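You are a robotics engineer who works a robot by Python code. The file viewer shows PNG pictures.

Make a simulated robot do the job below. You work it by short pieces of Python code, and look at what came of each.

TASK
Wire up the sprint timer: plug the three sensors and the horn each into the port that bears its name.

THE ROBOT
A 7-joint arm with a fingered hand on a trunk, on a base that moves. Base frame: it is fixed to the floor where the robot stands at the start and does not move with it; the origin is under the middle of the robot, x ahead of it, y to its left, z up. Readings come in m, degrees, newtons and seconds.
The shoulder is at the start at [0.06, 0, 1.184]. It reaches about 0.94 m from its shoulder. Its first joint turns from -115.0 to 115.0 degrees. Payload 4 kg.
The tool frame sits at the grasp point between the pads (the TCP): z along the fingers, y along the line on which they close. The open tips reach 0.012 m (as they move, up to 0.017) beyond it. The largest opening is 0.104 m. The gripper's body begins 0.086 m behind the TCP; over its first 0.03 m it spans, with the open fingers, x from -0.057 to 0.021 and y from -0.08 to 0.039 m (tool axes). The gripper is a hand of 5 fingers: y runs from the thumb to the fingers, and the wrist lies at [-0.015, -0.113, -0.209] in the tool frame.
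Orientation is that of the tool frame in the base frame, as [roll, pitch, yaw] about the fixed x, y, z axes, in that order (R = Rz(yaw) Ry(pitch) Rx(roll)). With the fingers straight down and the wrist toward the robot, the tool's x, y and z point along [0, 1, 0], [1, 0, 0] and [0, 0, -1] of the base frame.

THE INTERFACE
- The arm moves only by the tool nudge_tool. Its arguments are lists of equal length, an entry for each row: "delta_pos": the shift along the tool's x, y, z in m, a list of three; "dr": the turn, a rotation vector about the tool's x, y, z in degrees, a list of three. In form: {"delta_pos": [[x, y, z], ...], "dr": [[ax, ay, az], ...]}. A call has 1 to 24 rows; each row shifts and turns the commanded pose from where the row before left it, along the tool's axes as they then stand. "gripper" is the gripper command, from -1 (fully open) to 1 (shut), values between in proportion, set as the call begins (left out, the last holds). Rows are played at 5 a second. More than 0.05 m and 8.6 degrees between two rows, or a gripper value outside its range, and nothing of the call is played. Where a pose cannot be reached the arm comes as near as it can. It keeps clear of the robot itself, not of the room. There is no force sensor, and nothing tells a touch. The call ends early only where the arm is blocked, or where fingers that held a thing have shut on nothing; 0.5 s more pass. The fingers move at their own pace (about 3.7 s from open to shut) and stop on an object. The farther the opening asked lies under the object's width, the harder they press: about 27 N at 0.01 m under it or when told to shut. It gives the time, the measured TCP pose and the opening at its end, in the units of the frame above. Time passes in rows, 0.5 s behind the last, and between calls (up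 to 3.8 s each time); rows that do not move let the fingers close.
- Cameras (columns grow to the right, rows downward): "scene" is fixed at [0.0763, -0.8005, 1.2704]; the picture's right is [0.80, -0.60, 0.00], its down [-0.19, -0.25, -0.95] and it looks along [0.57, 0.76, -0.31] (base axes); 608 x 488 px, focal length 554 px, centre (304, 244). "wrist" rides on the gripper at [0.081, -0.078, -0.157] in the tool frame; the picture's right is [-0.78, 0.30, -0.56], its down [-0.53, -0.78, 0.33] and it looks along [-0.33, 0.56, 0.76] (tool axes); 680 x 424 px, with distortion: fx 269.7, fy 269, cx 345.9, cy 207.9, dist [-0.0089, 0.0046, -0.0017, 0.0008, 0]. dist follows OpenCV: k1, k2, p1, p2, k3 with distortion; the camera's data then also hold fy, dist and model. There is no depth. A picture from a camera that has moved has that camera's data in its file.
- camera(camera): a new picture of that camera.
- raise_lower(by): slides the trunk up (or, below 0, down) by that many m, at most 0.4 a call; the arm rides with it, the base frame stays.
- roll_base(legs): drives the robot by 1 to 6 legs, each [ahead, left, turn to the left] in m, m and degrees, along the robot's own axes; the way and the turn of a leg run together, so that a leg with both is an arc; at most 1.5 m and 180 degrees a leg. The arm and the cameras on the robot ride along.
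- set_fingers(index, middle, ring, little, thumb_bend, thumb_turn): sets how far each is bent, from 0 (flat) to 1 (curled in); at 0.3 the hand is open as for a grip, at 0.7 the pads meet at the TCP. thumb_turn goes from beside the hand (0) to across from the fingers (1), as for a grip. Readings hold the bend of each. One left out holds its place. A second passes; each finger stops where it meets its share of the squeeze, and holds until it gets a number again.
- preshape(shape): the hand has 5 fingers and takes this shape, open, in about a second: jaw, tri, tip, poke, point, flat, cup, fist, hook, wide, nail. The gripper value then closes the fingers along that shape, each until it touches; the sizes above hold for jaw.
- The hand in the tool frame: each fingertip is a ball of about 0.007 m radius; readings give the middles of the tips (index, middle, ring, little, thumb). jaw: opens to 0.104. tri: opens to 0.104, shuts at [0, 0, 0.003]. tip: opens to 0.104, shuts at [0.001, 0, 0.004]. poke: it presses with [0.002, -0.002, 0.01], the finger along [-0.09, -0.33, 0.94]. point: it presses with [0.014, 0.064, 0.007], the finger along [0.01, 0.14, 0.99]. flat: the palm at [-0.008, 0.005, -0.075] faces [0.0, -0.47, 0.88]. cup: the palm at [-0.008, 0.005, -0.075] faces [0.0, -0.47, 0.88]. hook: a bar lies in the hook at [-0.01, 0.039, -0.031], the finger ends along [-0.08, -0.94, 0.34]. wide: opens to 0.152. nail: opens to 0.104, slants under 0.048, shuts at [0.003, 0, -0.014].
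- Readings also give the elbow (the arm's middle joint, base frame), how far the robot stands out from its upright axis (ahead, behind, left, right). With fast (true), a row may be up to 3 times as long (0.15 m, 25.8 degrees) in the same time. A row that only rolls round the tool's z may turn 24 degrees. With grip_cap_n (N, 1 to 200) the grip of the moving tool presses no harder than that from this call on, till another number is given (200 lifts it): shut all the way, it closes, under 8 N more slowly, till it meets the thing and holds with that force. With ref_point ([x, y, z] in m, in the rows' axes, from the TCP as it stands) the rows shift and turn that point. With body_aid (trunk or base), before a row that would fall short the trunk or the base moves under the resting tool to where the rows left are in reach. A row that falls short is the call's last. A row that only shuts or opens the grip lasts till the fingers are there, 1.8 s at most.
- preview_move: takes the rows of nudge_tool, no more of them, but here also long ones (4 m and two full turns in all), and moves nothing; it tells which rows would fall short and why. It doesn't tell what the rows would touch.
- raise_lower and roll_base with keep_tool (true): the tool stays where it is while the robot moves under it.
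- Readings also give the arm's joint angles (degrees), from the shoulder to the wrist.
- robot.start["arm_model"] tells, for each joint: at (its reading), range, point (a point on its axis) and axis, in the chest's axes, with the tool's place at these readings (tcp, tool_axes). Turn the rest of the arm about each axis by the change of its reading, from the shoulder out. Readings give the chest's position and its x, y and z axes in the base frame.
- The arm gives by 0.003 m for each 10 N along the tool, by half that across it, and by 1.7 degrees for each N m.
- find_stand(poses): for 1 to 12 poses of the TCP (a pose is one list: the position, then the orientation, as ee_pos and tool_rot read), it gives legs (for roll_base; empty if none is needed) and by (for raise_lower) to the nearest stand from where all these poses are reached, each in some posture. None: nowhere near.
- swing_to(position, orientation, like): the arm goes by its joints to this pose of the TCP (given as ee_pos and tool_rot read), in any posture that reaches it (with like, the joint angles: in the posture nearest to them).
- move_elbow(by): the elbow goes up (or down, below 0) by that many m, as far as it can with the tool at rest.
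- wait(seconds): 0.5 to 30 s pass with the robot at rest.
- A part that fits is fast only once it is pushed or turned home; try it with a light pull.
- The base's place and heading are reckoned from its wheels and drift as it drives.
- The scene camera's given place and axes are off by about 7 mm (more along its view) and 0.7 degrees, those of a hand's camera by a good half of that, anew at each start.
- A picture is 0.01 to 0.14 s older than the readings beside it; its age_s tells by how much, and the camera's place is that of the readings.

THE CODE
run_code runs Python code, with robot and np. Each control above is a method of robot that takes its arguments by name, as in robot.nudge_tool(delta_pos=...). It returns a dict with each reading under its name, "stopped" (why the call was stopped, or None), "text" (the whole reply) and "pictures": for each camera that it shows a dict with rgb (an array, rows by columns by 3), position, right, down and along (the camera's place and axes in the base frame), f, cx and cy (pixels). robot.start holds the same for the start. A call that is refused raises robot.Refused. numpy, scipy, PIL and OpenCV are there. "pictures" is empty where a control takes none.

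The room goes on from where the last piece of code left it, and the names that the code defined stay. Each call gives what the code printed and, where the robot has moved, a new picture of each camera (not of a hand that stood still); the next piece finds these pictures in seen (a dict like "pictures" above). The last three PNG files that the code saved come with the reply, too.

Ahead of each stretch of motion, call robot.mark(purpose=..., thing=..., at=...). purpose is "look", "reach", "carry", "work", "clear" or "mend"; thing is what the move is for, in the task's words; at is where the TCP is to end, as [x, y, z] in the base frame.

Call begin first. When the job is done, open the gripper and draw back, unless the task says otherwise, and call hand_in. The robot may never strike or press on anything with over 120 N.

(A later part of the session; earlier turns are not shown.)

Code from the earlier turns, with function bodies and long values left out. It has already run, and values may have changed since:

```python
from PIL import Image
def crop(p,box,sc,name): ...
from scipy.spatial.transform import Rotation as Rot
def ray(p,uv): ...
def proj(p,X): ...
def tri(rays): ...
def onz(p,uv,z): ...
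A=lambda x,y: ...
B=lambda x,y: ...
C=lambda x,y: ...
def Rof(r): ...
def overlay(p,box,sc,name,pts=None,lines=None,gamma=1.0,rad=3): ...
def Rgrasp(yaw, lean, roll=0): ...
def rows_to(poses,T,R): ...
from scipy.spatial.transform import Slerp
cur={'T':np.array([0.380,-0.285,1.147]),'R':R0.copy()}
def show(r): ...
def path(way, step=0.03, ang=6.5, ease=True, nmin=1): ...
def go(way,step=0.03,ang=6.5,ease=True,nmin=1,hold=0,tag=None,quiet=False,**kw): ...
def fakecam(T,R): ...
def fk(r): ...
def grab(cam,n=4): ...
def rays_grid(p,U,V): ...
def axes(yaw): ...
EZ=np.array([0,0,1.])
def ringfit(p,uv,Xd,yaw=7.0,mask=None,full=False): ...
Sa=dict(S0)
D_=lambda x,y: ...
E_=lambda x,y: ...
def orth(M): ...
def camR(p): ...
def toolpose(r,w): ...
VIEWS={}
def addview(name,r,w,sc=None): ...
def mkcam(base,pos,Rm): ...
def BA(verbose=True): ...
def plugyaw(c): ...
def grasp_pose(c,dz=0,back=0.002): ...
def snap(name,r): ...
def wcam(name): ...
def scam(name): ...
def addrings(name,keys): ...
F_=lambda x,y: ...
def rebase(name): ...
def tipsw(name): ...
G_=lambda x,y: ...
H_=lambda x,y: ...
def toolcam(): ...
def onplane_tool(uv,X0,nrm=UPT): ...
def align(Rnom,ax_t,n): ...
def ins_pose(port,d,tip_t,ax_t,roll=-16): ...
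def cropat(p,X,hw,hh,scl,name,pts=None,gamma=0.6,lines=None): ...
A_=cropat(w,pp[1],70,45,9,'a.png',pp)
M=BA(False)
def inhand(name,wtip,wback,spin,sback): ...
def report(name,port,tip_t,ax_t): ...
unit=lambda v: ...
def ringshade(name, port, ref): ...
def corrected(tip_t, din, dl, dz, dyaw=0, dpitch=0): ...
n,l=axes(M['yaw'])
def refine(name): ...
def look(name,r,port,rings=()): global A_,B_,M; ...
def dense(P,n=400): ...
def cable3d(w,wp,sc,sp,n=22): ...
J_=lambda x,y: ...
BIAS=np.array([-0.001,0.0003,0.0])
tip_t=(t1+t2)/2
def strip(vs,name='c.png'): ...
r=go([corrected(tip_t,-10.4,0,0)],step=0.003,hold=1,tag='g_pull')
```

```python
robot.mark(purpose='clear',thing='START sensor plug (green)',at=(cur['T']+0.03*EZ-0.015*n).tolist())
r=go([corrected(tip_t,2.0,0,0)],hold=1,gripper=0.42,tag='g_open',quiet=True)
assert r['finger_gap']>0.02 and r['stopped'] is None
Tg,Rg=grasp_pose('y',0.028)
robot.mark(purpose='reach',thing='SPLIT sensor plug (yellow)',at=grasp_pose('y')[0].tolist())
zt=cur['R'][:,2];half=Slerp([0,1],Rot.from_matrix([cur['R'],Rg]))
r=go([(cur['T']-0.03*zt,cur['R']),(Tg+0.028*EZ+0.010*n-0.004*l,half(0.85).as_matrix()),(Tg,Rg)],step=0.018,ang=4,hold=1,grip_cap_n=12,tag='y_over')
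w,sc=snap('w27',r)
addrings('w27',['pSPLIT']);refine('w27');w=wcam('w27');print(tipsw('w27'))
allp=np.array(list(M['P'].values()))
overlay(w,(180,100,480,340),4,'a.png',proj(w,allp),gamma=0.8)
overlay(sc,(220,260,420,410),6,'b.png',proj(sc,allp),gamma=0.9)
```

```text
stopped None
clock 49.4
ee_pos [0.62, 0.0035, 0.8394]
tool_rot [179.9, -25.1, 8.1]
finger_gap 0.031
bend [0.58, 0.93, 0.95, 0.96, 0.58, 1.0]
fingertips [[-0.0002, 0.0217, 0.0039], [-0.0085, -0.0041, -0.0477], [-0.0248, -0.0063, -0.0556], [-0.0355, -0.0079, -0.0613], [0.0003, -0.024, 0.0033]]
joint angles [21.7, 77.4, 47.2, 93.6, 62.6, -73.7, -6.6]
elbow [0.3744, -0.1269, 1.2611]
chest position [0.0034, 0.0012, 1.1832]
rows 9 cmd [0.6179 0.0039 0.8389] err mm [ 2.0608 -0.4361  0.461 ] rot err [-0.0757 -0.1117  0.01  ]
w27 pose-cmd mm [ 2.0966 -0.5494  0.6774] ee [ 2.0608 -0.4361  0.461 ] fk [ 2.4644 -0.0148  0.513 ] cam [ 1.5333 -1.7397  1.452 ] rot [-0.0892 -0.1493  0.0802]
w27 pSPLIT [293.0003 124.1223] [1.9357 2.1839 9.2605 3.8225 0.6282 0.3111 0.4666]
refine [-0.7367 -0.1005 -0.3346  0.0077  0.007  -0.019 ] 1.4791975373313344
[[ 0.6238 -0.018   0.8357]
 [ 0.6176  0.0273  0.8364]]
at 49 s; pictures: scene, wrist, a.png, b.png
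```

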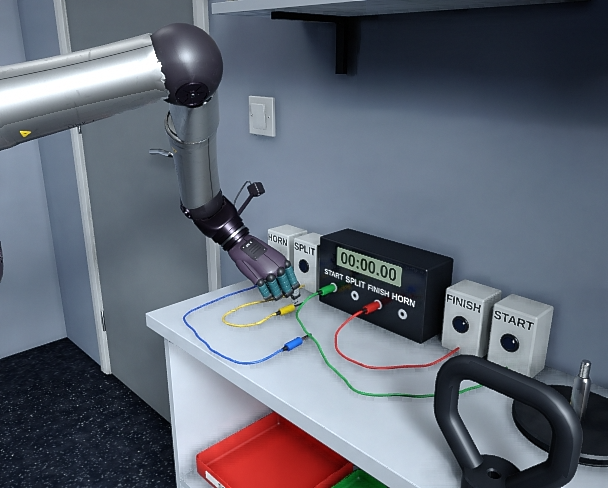

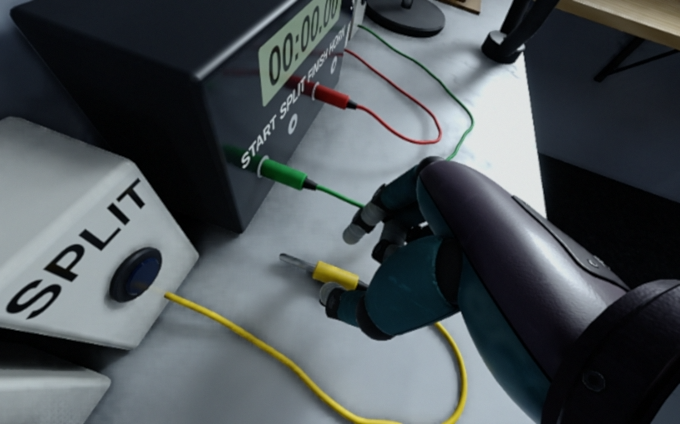

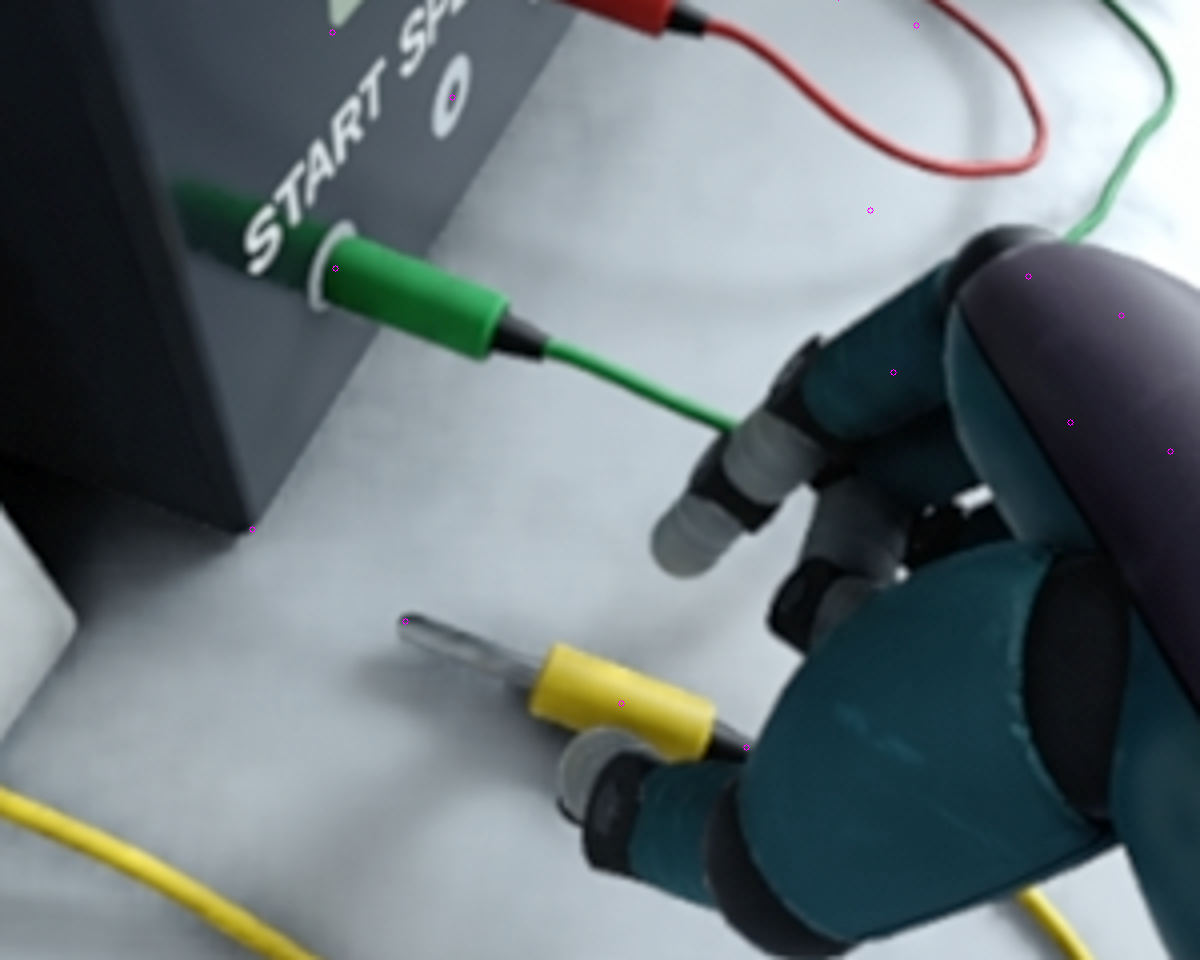

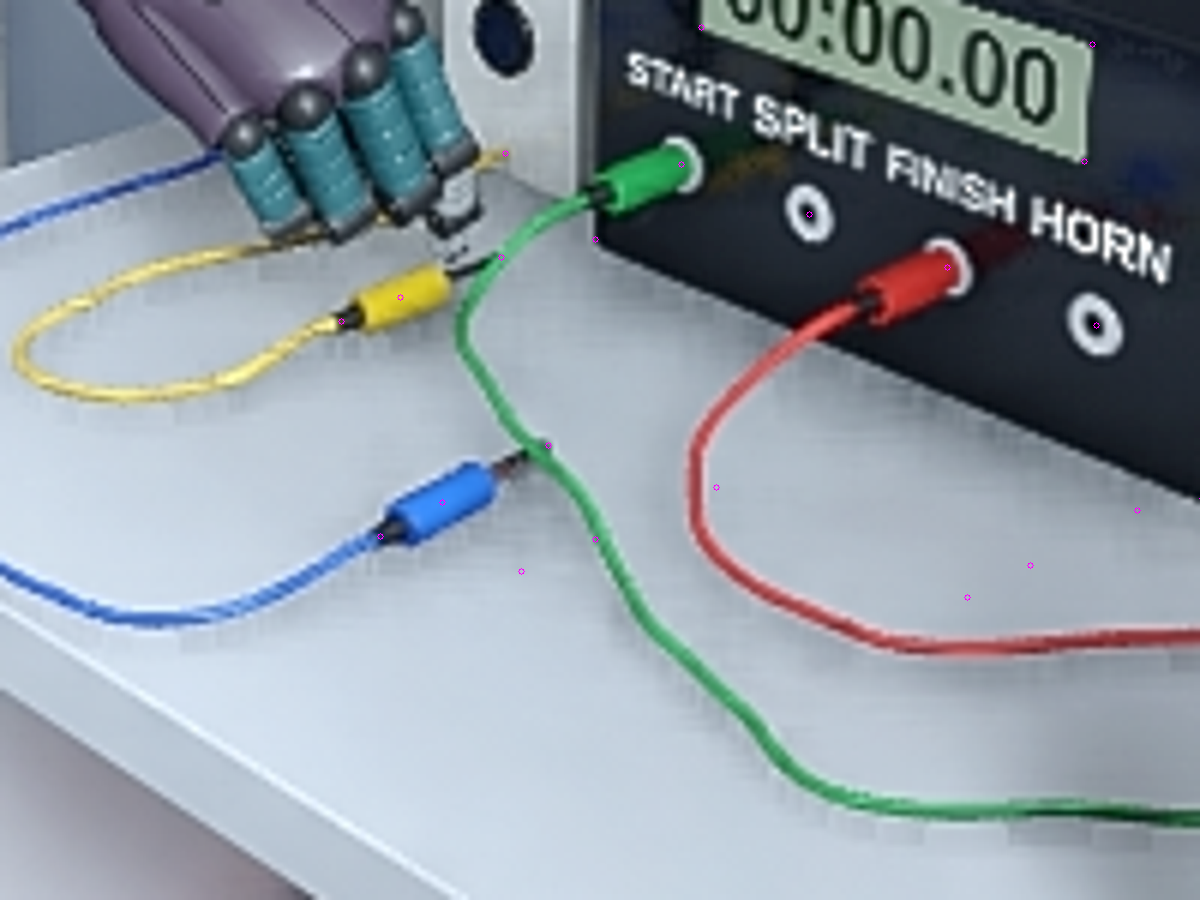

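```python
Tg,Rg=grasp_pose('y',0,back=0.004);ny,ly=axes(plugyaw('y'));Tg=Tg-0.0005*ly;Tg[2]=0.8090
r=go([(Tg,Rg)],step=0.008,hold=1,gripper=0.48,tag='y_down')
print(1000*(toolpose(r,robot.camera(camera='wrist')['pictures']['wrist'])[0]-cur['T']))
assert r['stopped'] is None and 0.0015<r['ee_pos'][2]-cur['T'][2]<0.006
r=go([],gripper=1,grip_cap_n=12,hold=2,tag='y_close')
w,sc=snap('w28',r)
addrings('w28',['pSPLIT']);refine('w28');w=wcam('w28');print(tipsw('w28'))
overlay(w,(250,200,410,320),8,'a.png',proj(w,np.vstack([allp,tipsw('w28')])),gamma=0.6)
```

```text
stopped None
clock 50.9
ee_pos [0.6171, 0.0033, 0.8111]
tool_rot [180.0, -25.4, 8.3]
finger_gap 0.0254
bend [0.59, 0.93, 0.95, 0.96, 0.6, 1.0]
fingertips [[0.0003, 0.0199, 0.0041], [-0.0085, -0.0041, -0.0477], [-0.025, -0.0068, -0.0557], [-0.0353, -0.0075, -0.0623], [0.0016, -0.021, 0.0033]]
joint angles [21.1, 81.1, 45.8, 92.0, 59.5, -73.2, -4.7]
elbow [0.3838, -0.1287, 1.2367]
chest position [0.0011, -0.0, 1.1843]
rows 6 cmd [0.616  0.0032 0.809 ] err mm [1.0712 0.1389 2.1   ] rot err [ 0.0569 -0.3959  0.2523]
[0.398  0.089  2.9876]
stopped None
clock 52.9
ee_pos [0.6168, 0.0001, 0.8119]
tool_rot [179.9, -25.3, 8.2]
finger_gap 0.0064
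bend [0.67, 0.98, 1.0, 1.0, 0.66, 1.0]
fingertips [[0.0008, 0.0084, 0.0042], [-0.0087, -0.0032, -0.0545], [-0.0252, -0.0064, -0.0638], [-0.0355, -0.0066, -0.0683], [0.0014, -0.0132, 0.0029]]
joint angles [21.1, 81.1, 45.8, 92.0, 59.5, -73.3, -4.7]
elbow [0.3838, -0.1287, 1.2367]
chest position [0.0012, -0.0001, 1.1842]
rows 2 cmd [0.616  0.0032 0.809 ] err mm [ 0.7712 -3.0611  2.9   ] rot err [-0.0472 -0.3098  0.1098]
w28 pose-cmd mm [ 0.1569 -1.9694  3.1939] ee [ 0.7712 -3.0611  2.9   ] fk [-0.352  -0.7013  3.5706] cam [-0.3347 -1.7322  3.196 ] rot [-0.0815 -0.336   0.1886]
w28 pSPLIT [289.7673  96.6206] [-1.4058 -0.0415  9.3604  3.9179  0.6606  0.2532  0.4854]
refine [ 0.2203  0.5861 -0.5269  0.0067  0.015   0.0195] 1.5041151837372497
[[ 0.6201 -0.0062  0.8082]
 [ 0.617   0.0152  0.8096]]
at 53 s; pictures: scene, wrist, a.png
```

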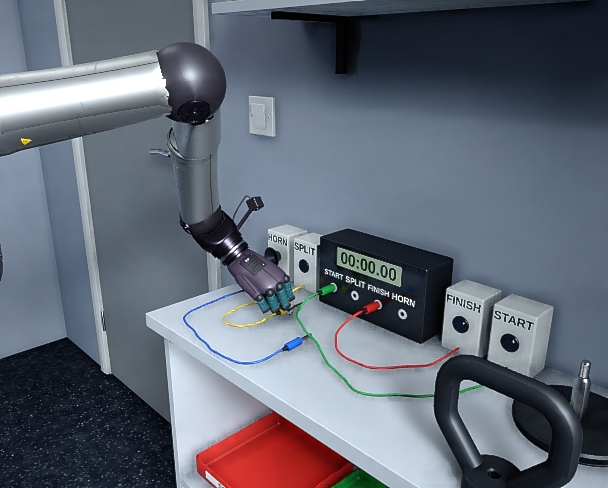

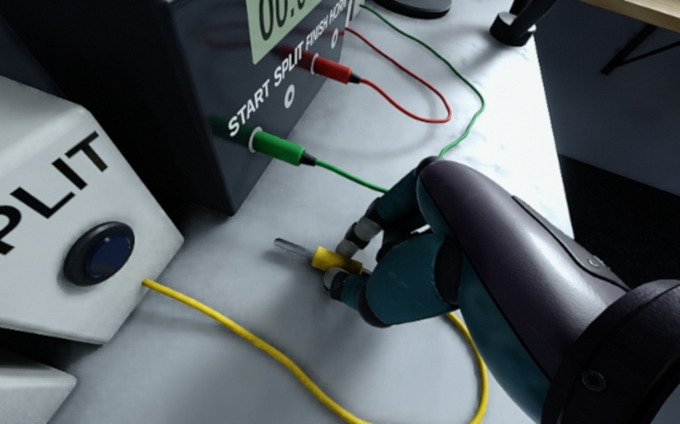

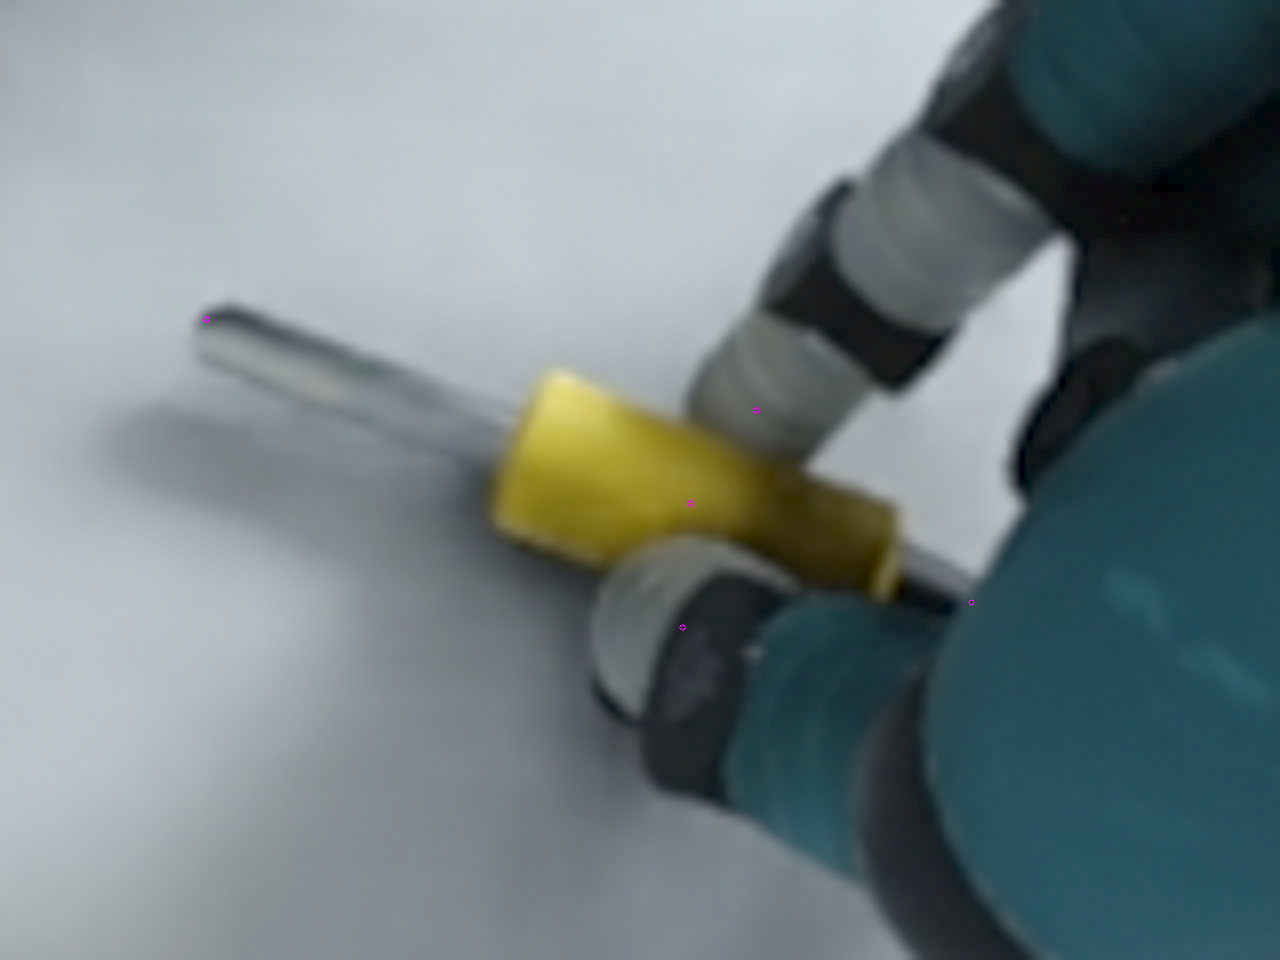

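```python
T,R=M['pose']['w28']
tip_t=R.T@(onz(w,H_(192,325),M['zp']+0.0003)-T);back_t=R.T@(onz(w,H_(877,578),M['zp']+0.0003)-T);ax_t=unit(tip_t-back_t);print(tip_t,back_t,np.linalg.norm(tip_t-back_t))
X0=(tip_t+back_t)/2
Ti,Ri=ins_pose('pSPLIT',-0.007,tip_t,ax_t)
robot.mark(purpose='carry',thing='SPLIT sensor plug (yellow)',at=Ti.tolist())
c0=cur['T'].copy();Rc=cur['R']
r=go([(c0+0.034*EZ,Rc)],step=0.008,tag='y_lift')
w,sc=snap('w29',r);addrings('w29',['pSPLIT']);refine('w29');w=wcam('w29')
T,R=M['pose']['w29']
overlay(w,(250,200,410,320),8,'a.png',proj(w,np.vstack([T+R@tip_t,T+R@back_t,tipsw('w29')])),gamma=0.6)
B_=cropat(sc,T+R@X0,35,28,16,'b.png',np.vstack([T+R@tip_t,T+R@back_t]),gamma=0.8)
```

```text
[ 0.0448 -0.0025  0.0251] [-0.0124 -0.0026 -0.0019] 0.06329544615233072
stopped None
clock 54.5
ee_pos [0.615, 0.0049, 0.8435]
tool_rot [179.9, -25.1, 8.3]
finger_gap 0.0057
bend [0.67, 1.0, 1.0, 1.0, 0.67, 1.0]
fingertips [[0.0018, 0.0088, 0.0035], [-0.0087, -0.0014, -0.0576], [-0.0249, -0.0046, -0.0647], [-0.0366, -0.0067, -0.07], [0.0, -0.014, 0.0033]]
joint angles [22.1, 77.0, 47.6, 94.7, 62.5, -74.2, -6.3]
elbow [0.3757, -0.1282, 1.2607]
chest position [0.0033, 0.0004, 1.1835]
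rows 6 cmd [0.616  0.0032 0.843 ] err mm [-1.0288  1.7389  0.5   ] rot err [-0.0755 -0.1119  0.21  ]
w29 pose-cmd mm [-0.6927  1.0049  0.2481] ee [-1.0288  1.7389  0.5   ] fk [ 0.1602  0.4142 -0.0321] cam [-1.429   0.3868  0.1714] rot [-0.0752 -0.1391  0.1968]
w29 pSPLIT [289.3497 124.1138] [ 1.4778  2.3487  9.2652  3.9468 -0.6529  0.2894  0.4733]
refine [-0.7417  0.1654 -0.6103  0.0138  0.015  -0.0127] 2.1014247925009446
b.png (np.int64(255), np.int64(264), np.int64(325), np.int64(320)) 16
at 54 s; pictures: scene, wrist, a.png, b.png
```

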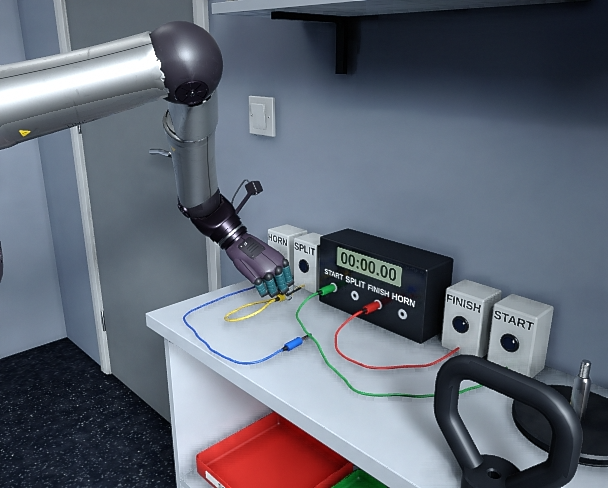

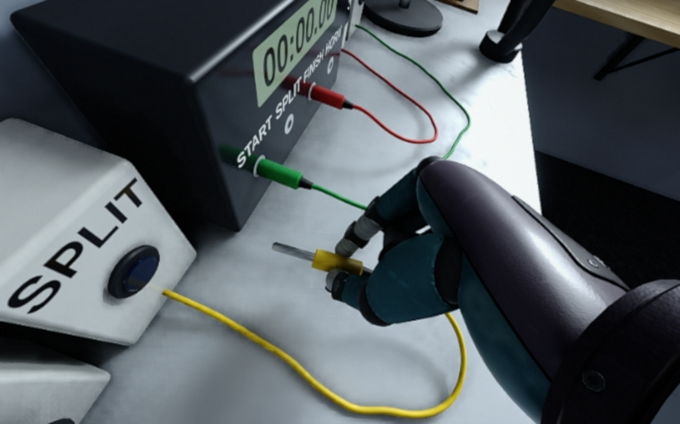

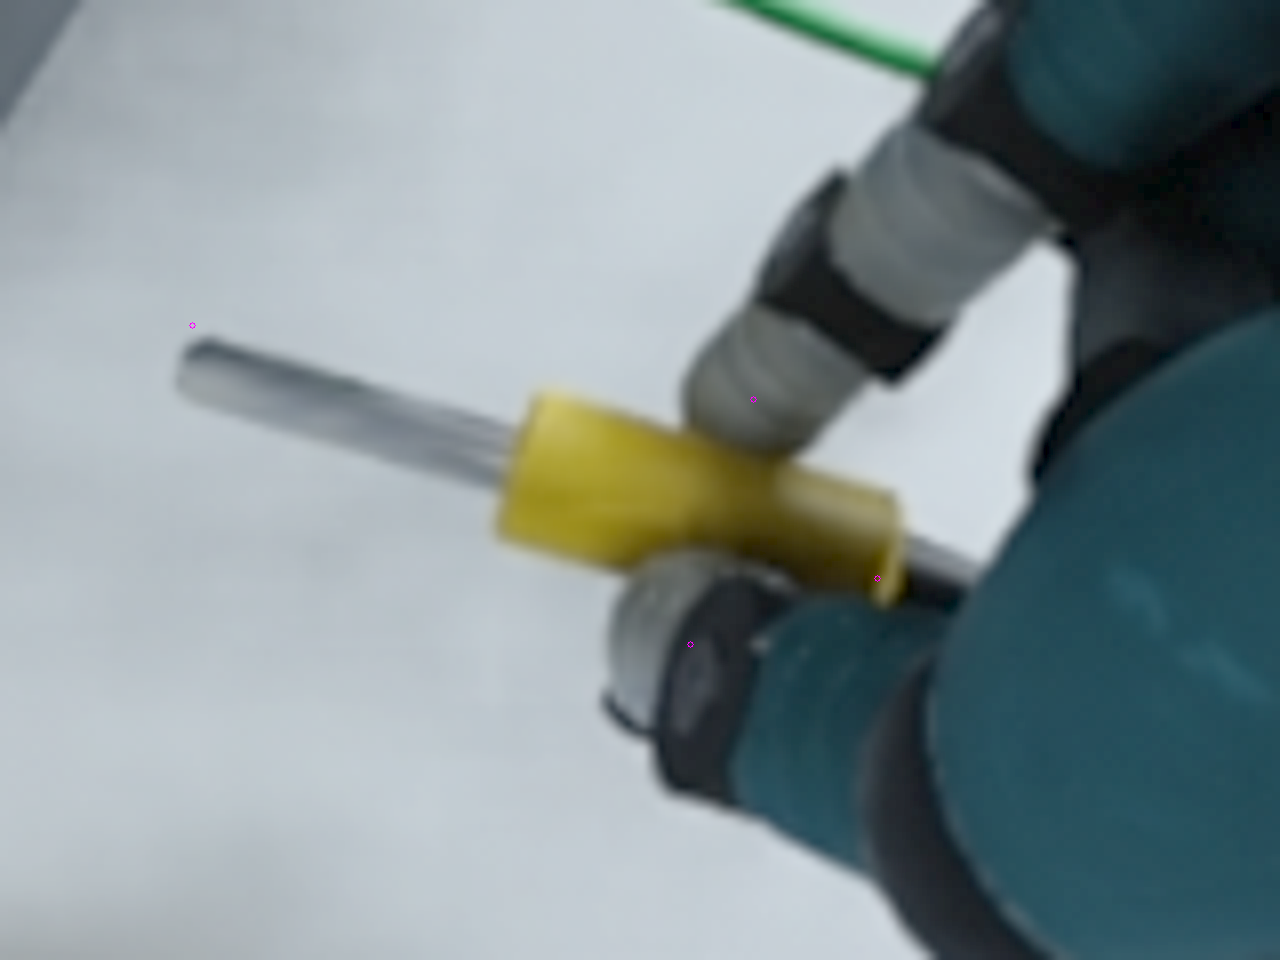

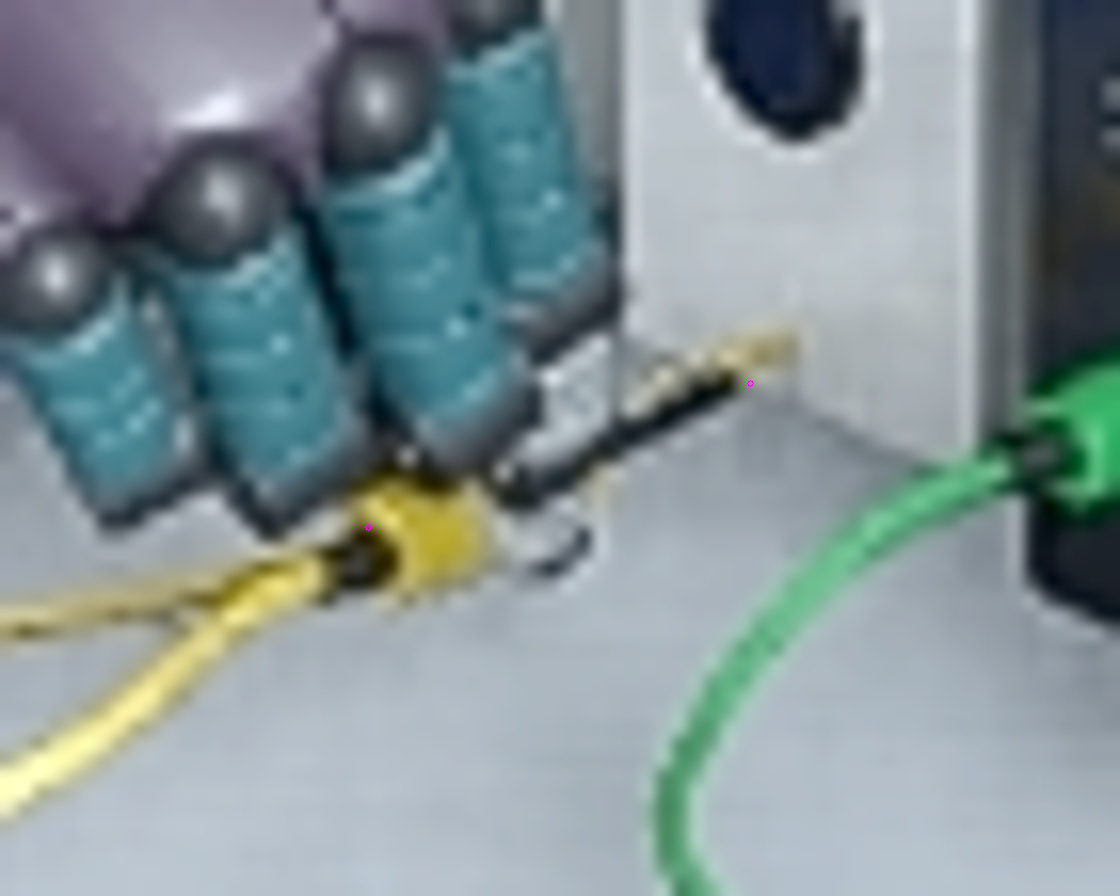

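```python
t1,b1=inhand('w29',H_(175,362),H_(882,567),B_(745,377),B_(375,545));print(t1,b1,np.linalg.norm(t1-b1))
t2=onplane_tool(H_(175,362),X0);b2=onplane_tool(H_(882,567),X0);print(t2,b2,np.linalg.norm(t2-b2))
tip_t=(t1+t2)/2+[0,0.002,0];back_t=(b1+b2)/2;ax_t=unit(tip_t-back_t);X0=(tip_t+back_t)/2
Ti,Ri=ins_pose('pSPLIT',-0.008,tip_t,ax_t)
half=Slerp([0,1],Rot.from_matrix([cur['R'],Ri]));c0=cur['T'].copy()
r=go([(c0+0.034*EZ-0.016*l+0.005*n,half(0.3).as_matrix()),(Ti-0.018*n+0.035*l+0.030*EZ,half(0.7).as_matrix()),(Ti-BIAS-0.006*n+0.003*l+0.007*EZ,Ri),(Ti-BIAS,Ri)],step=0.014,ang=4,hold=2,tag='y_carry')
look('w30',r,'pSPLIT',['pSPLIT','pHORN'])
```

```text
[ 0.0444 -0.0058  0.0261] [-0.0134 -0.0008 -0.0006] 0.0638911468605317
[ 0.0447 -0.0063  0.0249] [-0.0126 -0.0014 -0.0018] 0.06342046110071023
stopped None
clock 57.3
ee_pos [0.6574, -0.0948, 0.85]
tool_rot [162.0, -24.5, 12.5]
finger_gap 0.007
bend [0.67, 1.0, 1.0, 1.0, 0.66, 1.0]
fingertips [[0.0018, 0.0088, 0.0035], [-0.0087, -0.0014, -0.0576], [-0.025, -0.0031, -0.0639], [-0.0366, -0.0067, -0.07], [0.0011, -0.0142, 0.0027]]
joint angles [20.2, 78.3, 38.8, 84.6, 58.8, -78.7, -11.1]
elbow [0.3791, -0.1194, 1.253]
chest position [0.0019, 0.0009, 1.1833]
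rows 14 cmd [ 0.6577 -0.095   0.8498] err mm [-0.316   0.1618  0.2046] rot err [-0.3494  0.017  -0.1483]
w30 pose-cmd mm [-0.6566  0.5533  0.8182] ee [-0.316   0.1618  0.2046] fk [-0.7875  1.2648  1.6485] cam [-1.1939  0.1893  0.7457] rot [-0.3863  0.0066 -0.1858]
w30 pSPLIT [262.7979 239.974 ] [-0.3149 -0.1713  9.2921  3.8839  0.6881  0.3434  0.3717]
w30 pHORN [308.8732 163.164 ] [0.4347 0.5712 9.1155 3.9927 0.7008 0.401  0.3714]
refine [ 0.0339  0.1019 -0.1576  0.0144  0.0043 -0.0291] 0.6112144473412574
tip-port (in,left,up) mm [-7.5822  0.0788  0.6042] axis left,up deg [-0.2151 -0.0603]
a.png (np.int64(245), np.int64(211), np.int64(385), np.int64(301)) 9
b.png (np.int64(306), np.int64(273), np.int64(376), np.int64(329)) 16
at 57 s; pictures: scene, wrist, a.png, b.png
```

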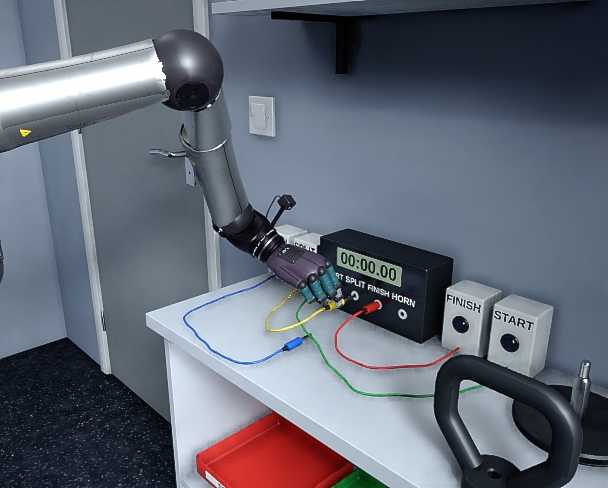

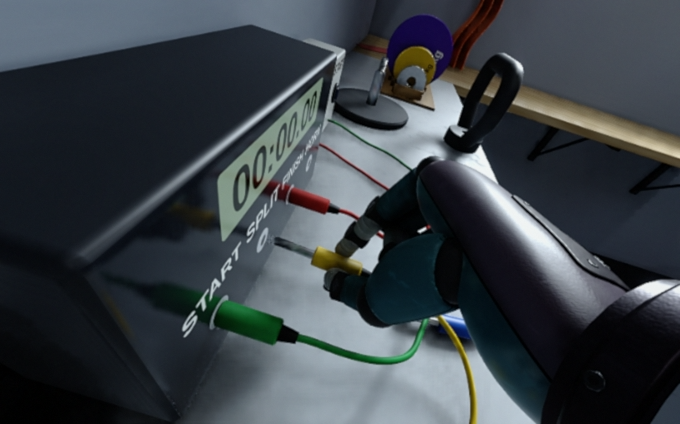

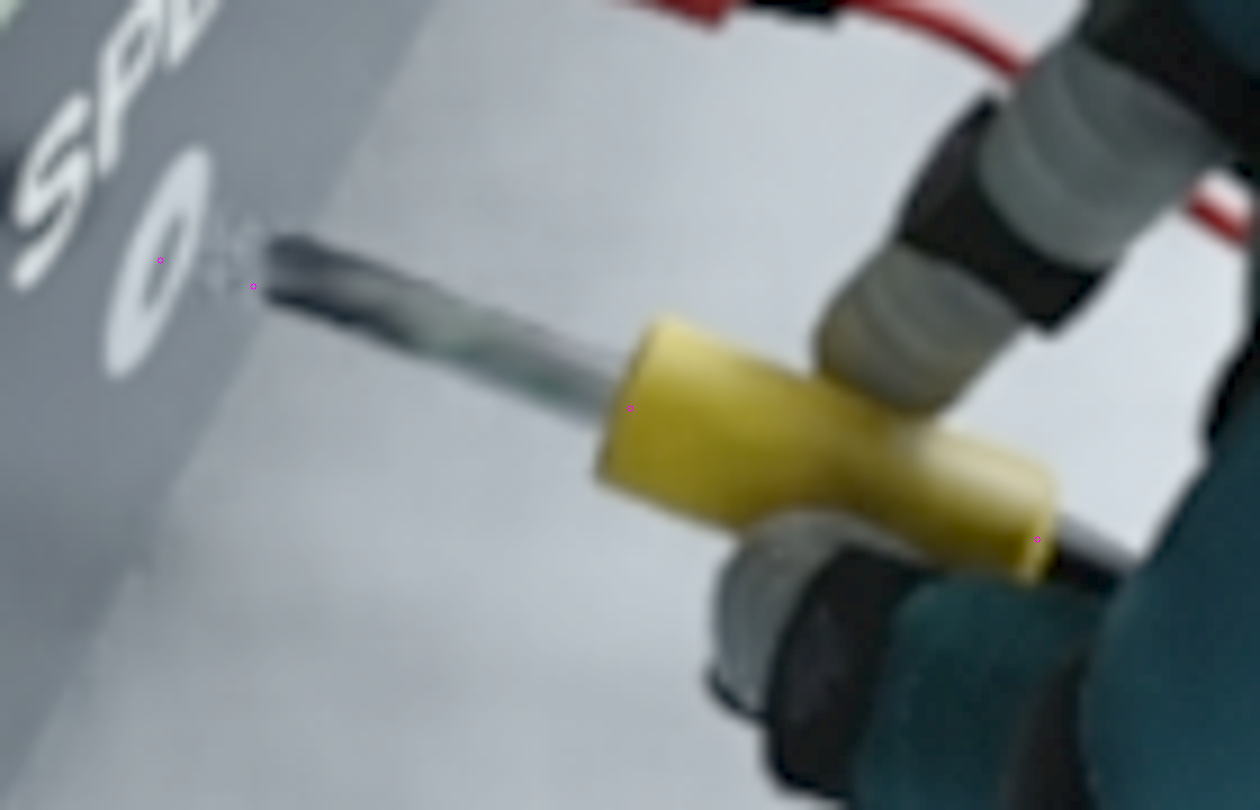

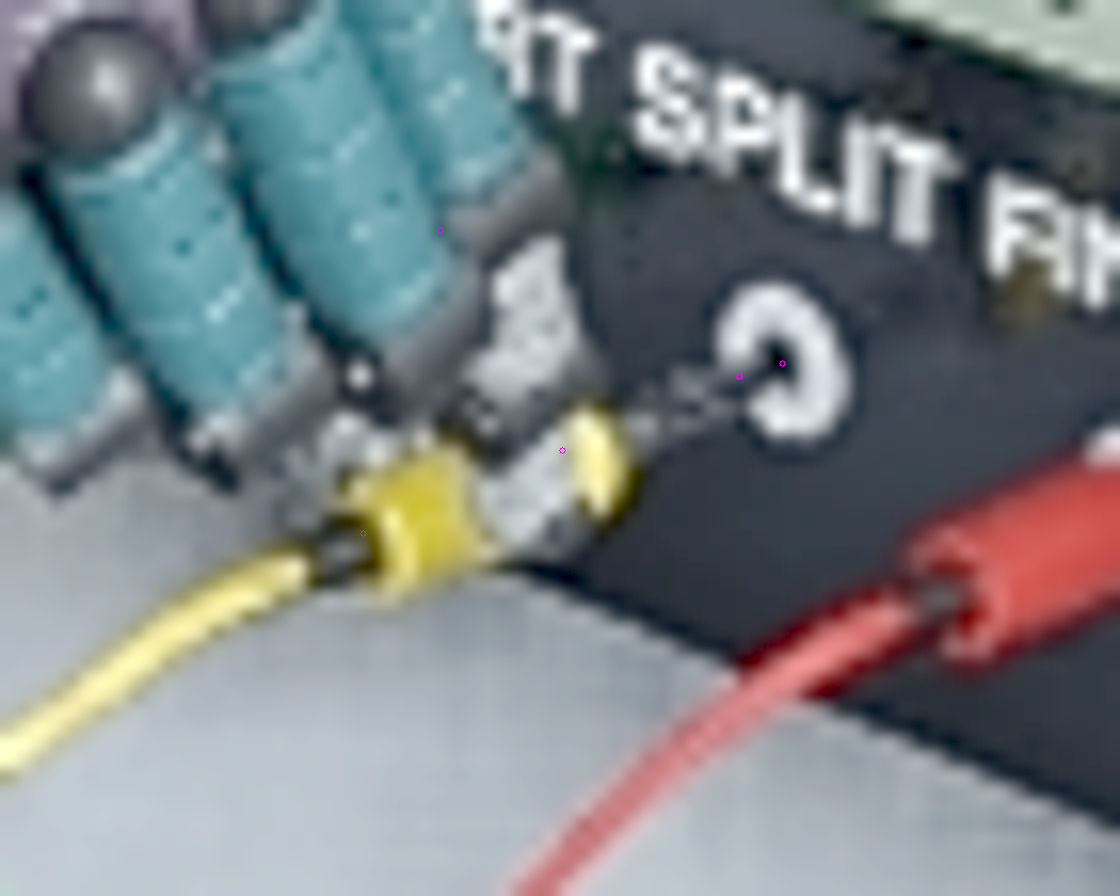

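```python
def tiperr(name,port,tip_t,ax_t):
    T,R=M['pose'][name];e=T+R@tip_t-M['P'][port];a=R@ax_t
    return 1000*np.array([e@n,e@l,e[2]]),np.degrees([a@l,a[2]])
sp=ringshade('w30','pSPLIT',Sa);print(sp,B_(735,388))
t1,b1=inhand('w30',A_(257,262),A_(1030,545),sp,B_(364,540));print(t1,b1,np.linalg.norm(t1-b1));report('w30','pSPLIT',t1,unit(t1-b1))
t2=onplane_tool(A_(257,262),tip_t);b2=onplane_tool(A_(1030,545),back_t);print(t2,b2,np.linalg.norm(t2-b2));report('w30','pSPLIT',t2,unit(t2-b2))
assert np.linalg.norm(t1-t2)<0.0015
tip_t=0.65*t1+0.35*t2;back_t=(b1+b2)/2;ax_t=unit(tip_t-back_t)
e,a=tiperr('w30','pSPLIT',tip_t,ax_t);print(e,a)
robot.mark(purpose='work',thing='SPLIT sensor plug into the SPLIT port',at=(cur['T']+0.039*n).tolist())
Ta,Ra=corrected(tip_t,-e[0]-3.5,-0.9*e[1],-e[2],-a[0],-a[1])
r=go([(Ta,Ra),(Ta+0.009*n,Ra)],step=0.002,ang=1.5,hold=1,tag='y_enter')
look('w31',r,'pSPLIT',['pHORN'])
```

```text
[0.  0.  0.  0.  0.  0.  0.  0.  0.  0.  0.  0.  0.  0.  0.  0.  0.  0.  0.  0.  0.  0.  0.  0.  0.  0.  0.  0.  0.  0.2 0.5 0.7 0.8 0.8 0.5 0.3] -38.70922414796167
[352.8202 296.8284] [351.9375 297.25  ]
[ 0.045  -0.0019  0.0262] [-0.0131 -0.0014 -0.0003] 0.0639000585890459
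tip-port (in,left,up) mm [-6.955  -2.1099  0.8155] axis left,up deg [-2.2279  0.9465]
[ 0.0451 -0.0021  0.0258] [-0.0127 -0.0018 -0.001 ] 0.06369564063939687
tip-port (in,left,up) mm [-7.0444 -1.8281  1.1619] axis left,up deg [-2.4971  0.6097]
[-6.9866 -2.0102  0.9367] [-2.4085  0.7315]
stopped None
clock 59.3
ee_pos [0.6709, -0.0943, 0.8483]
tool_rot [162.5, -24.1, 15.0]
finger_gap 0.0065
bend [0.66, 1.0, 1.0, 1.0, 0.66, 1.0]
fingertips [[0.0015, 0.01, 0.0049], [-0.0087, -0.0014, -0.0576], [-0.025, -0.0031, -0.0639], [-0.0366, -0.0067, -0.07], [0.0006, -0.0139, 0.0036]]
joint angles [20.9, 78.9, 39.4, 83.1, 57.0, -76.4, -14.0]
elbow [0.3788, -0.1241, 1.2505]
chest position [0.0024, 0.0007, 1.1832]
rows 9 cmd [ 0.6702 -0.0936  0.8495] err mm [ 0.7279 -0.6602 -1.2207] rot err [ 0.1013 -0.2165  0.1501]
w31 pose-cmd mm [ 0.5766 -0.7164 -0.5431] ee [ 0.7279 -0.6602 -1.2207] fk [-0.1307  0.1001 -0.2023] cam [ 1.4741 -2.2719  0.3852] rot [ 0.0722 -0.2045  0.0792]
w31 pHORN [325.8582 166.8516] [9.9346 5.9418 8.786  4.2197 1.1746 0.4319 0.5717]
refine [-0.9441 -0.4952  0.301  -0.0081 -0.0036 -0.0314] 2.8232915534483407
tip-port (in,left,up) mm [ 5.531  -1.8162 -0.6644] axis left,up deg [0.2658 0.2614]
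a.png (np.int64(245), np.int64(210), np.int64(385), np.int64(300)) 9
b.png (np.int64(312), np.int64(272), np.int64(382), np.int64(328)) 16
at 59 s; pictures: scene, wrist, a.png, b.png
```

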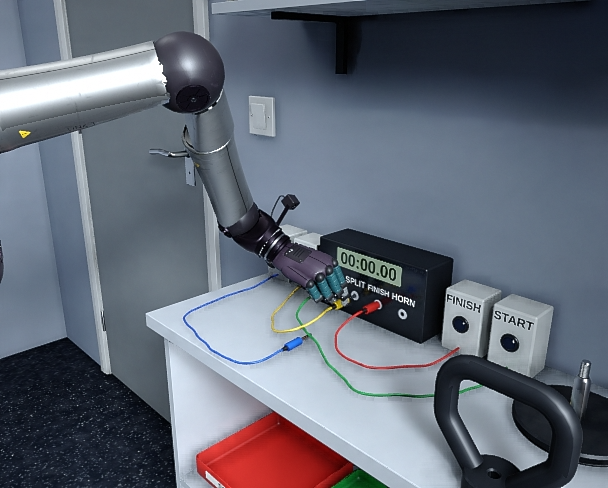

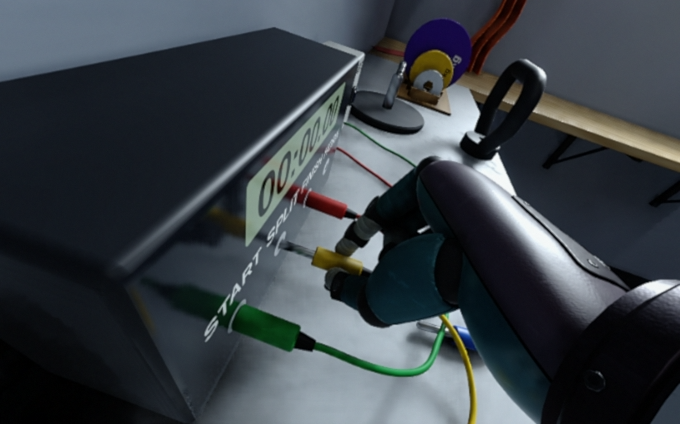

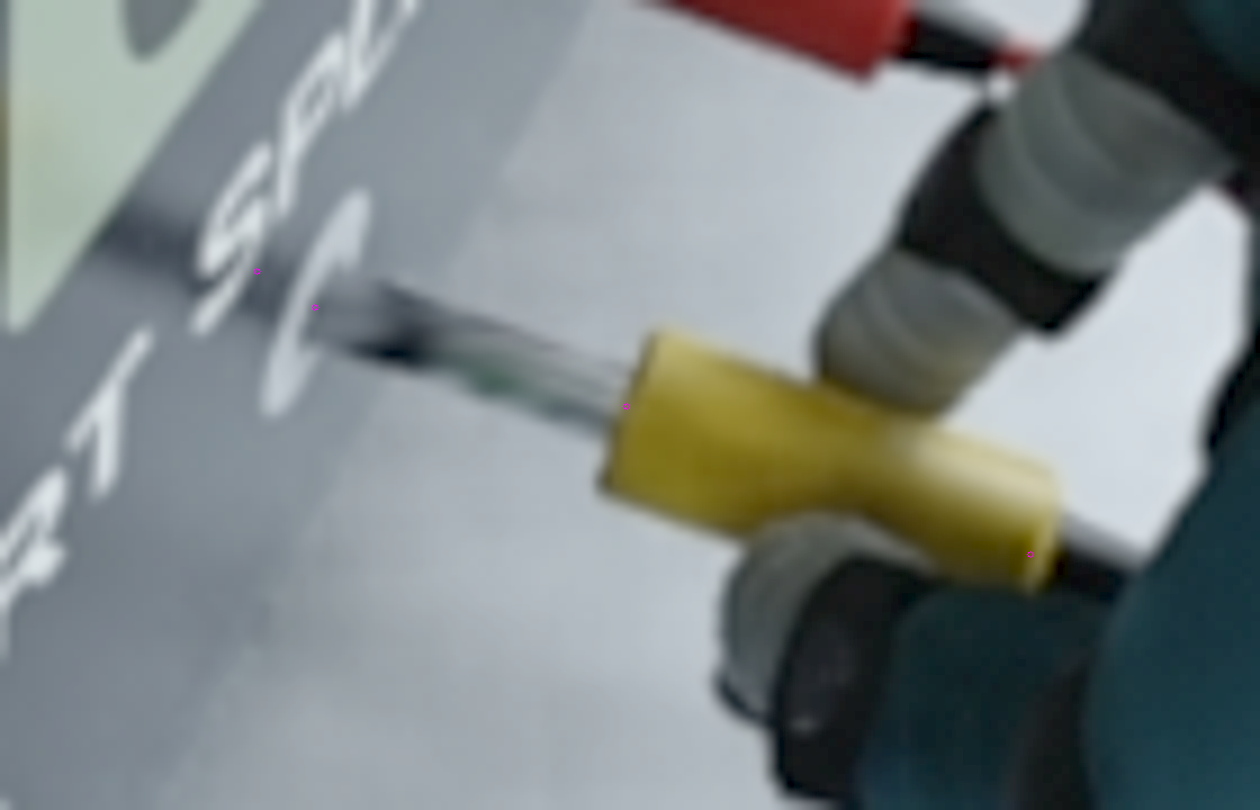

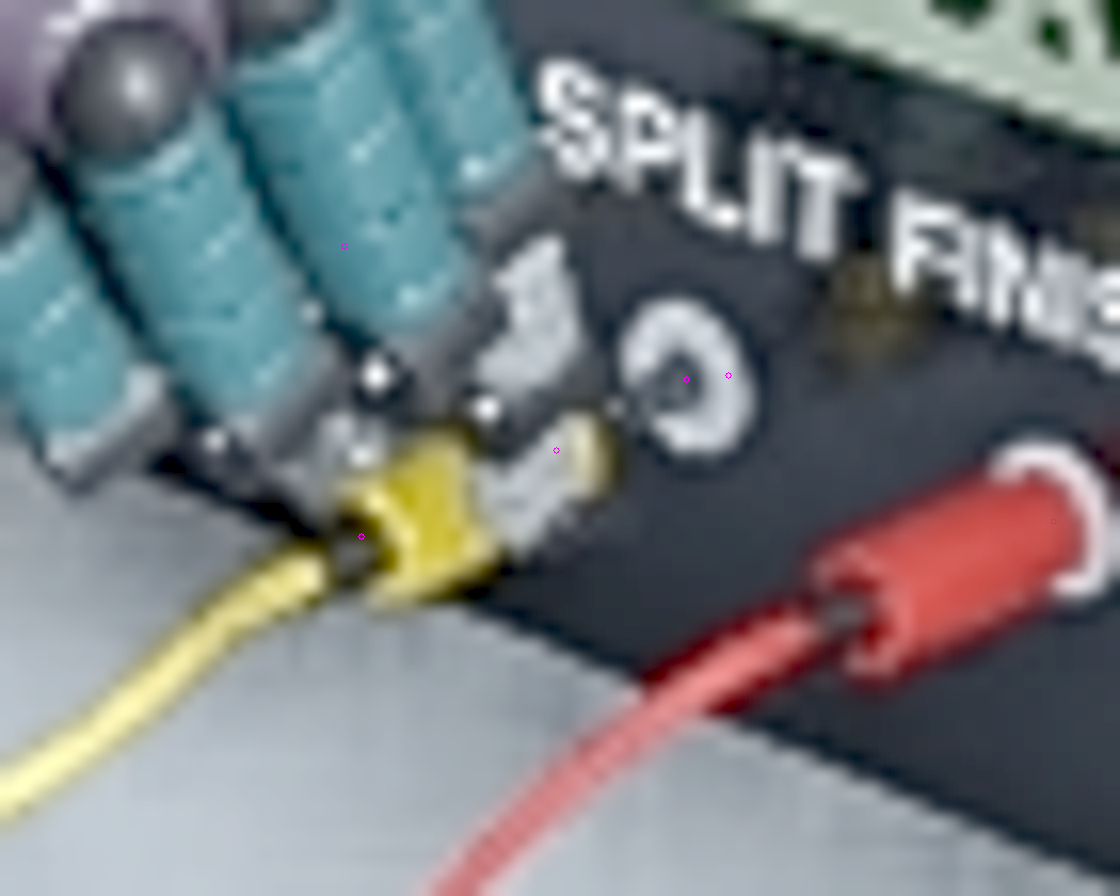

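```python
r=go([corrected(tip_t,17,1.2,0.4)],step=0.005,tag='y_slide',quiet=True)
assert r['stopped'] is None
r=go([corrected(tip_t,16.5,0.3,0)],step=0.0025,hold=1,grip_cap_n=25,tag='y_push')
look('w32',r,'pSPLIT')
strip(['w11','w13','w25','w32'])
```

```text
stopped None
clock 62.7
ee_pos [0.6972, -0.0893, 0.8517]
tool_rot [162.3, -23.7, 14.5]
finger_gap 0.0048
bend [0.67, 1.0, 1.0, 1.0, 0.66, 1.0]
fingertips [[0.0009, 0.0093, 0.0031], [-0.0087, -0.0014, -0.0576], [-0.0247, -0.0041, -0.0656], [-0.0368, -0.0053, -0.0703], [-0.0021, -0.0116, 0.0023]]
joint angles [18.4, 80.8, 39.8, 75.7, 59.1, -75.2, -18.7]
elbow [0.388, -0.1093, 1.2408]
chest position [-0.0005, 0.0014, 1.1835]
rows 9 cmd [ 0.7032 -0.0876  0.8499] err mm [-5.9642 -1.6622  1.7793] rot err [-0.178   0.1236 -0.4307]
w32 pose-cmd mm [-6.213  -1.0662  1.4948] ee [-5.9642 -1.6622  1.7793] fk [-6.96    0.1974  1.055 ] cam [-5.4659 -1.9363  1.6244] rot [-0.1582  0.1675 -0.379 ]
refine [0. 0. 0. 0. 0. 0.] 0.0
tip-port (in,left,up) mm [33.2257  0.2149  1.1078] axis left,up deg [-0.1611 -0.1409]
a.png (np.int64(245), np.int64(210), np.int64(385), np.int64(300)) 9
b.png (np.int64(321), np.int64(267), np.int64(391), np.int64(323)) 16
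at 63 s; pictures: scene, wrist, a.png, b.png, c.png
```

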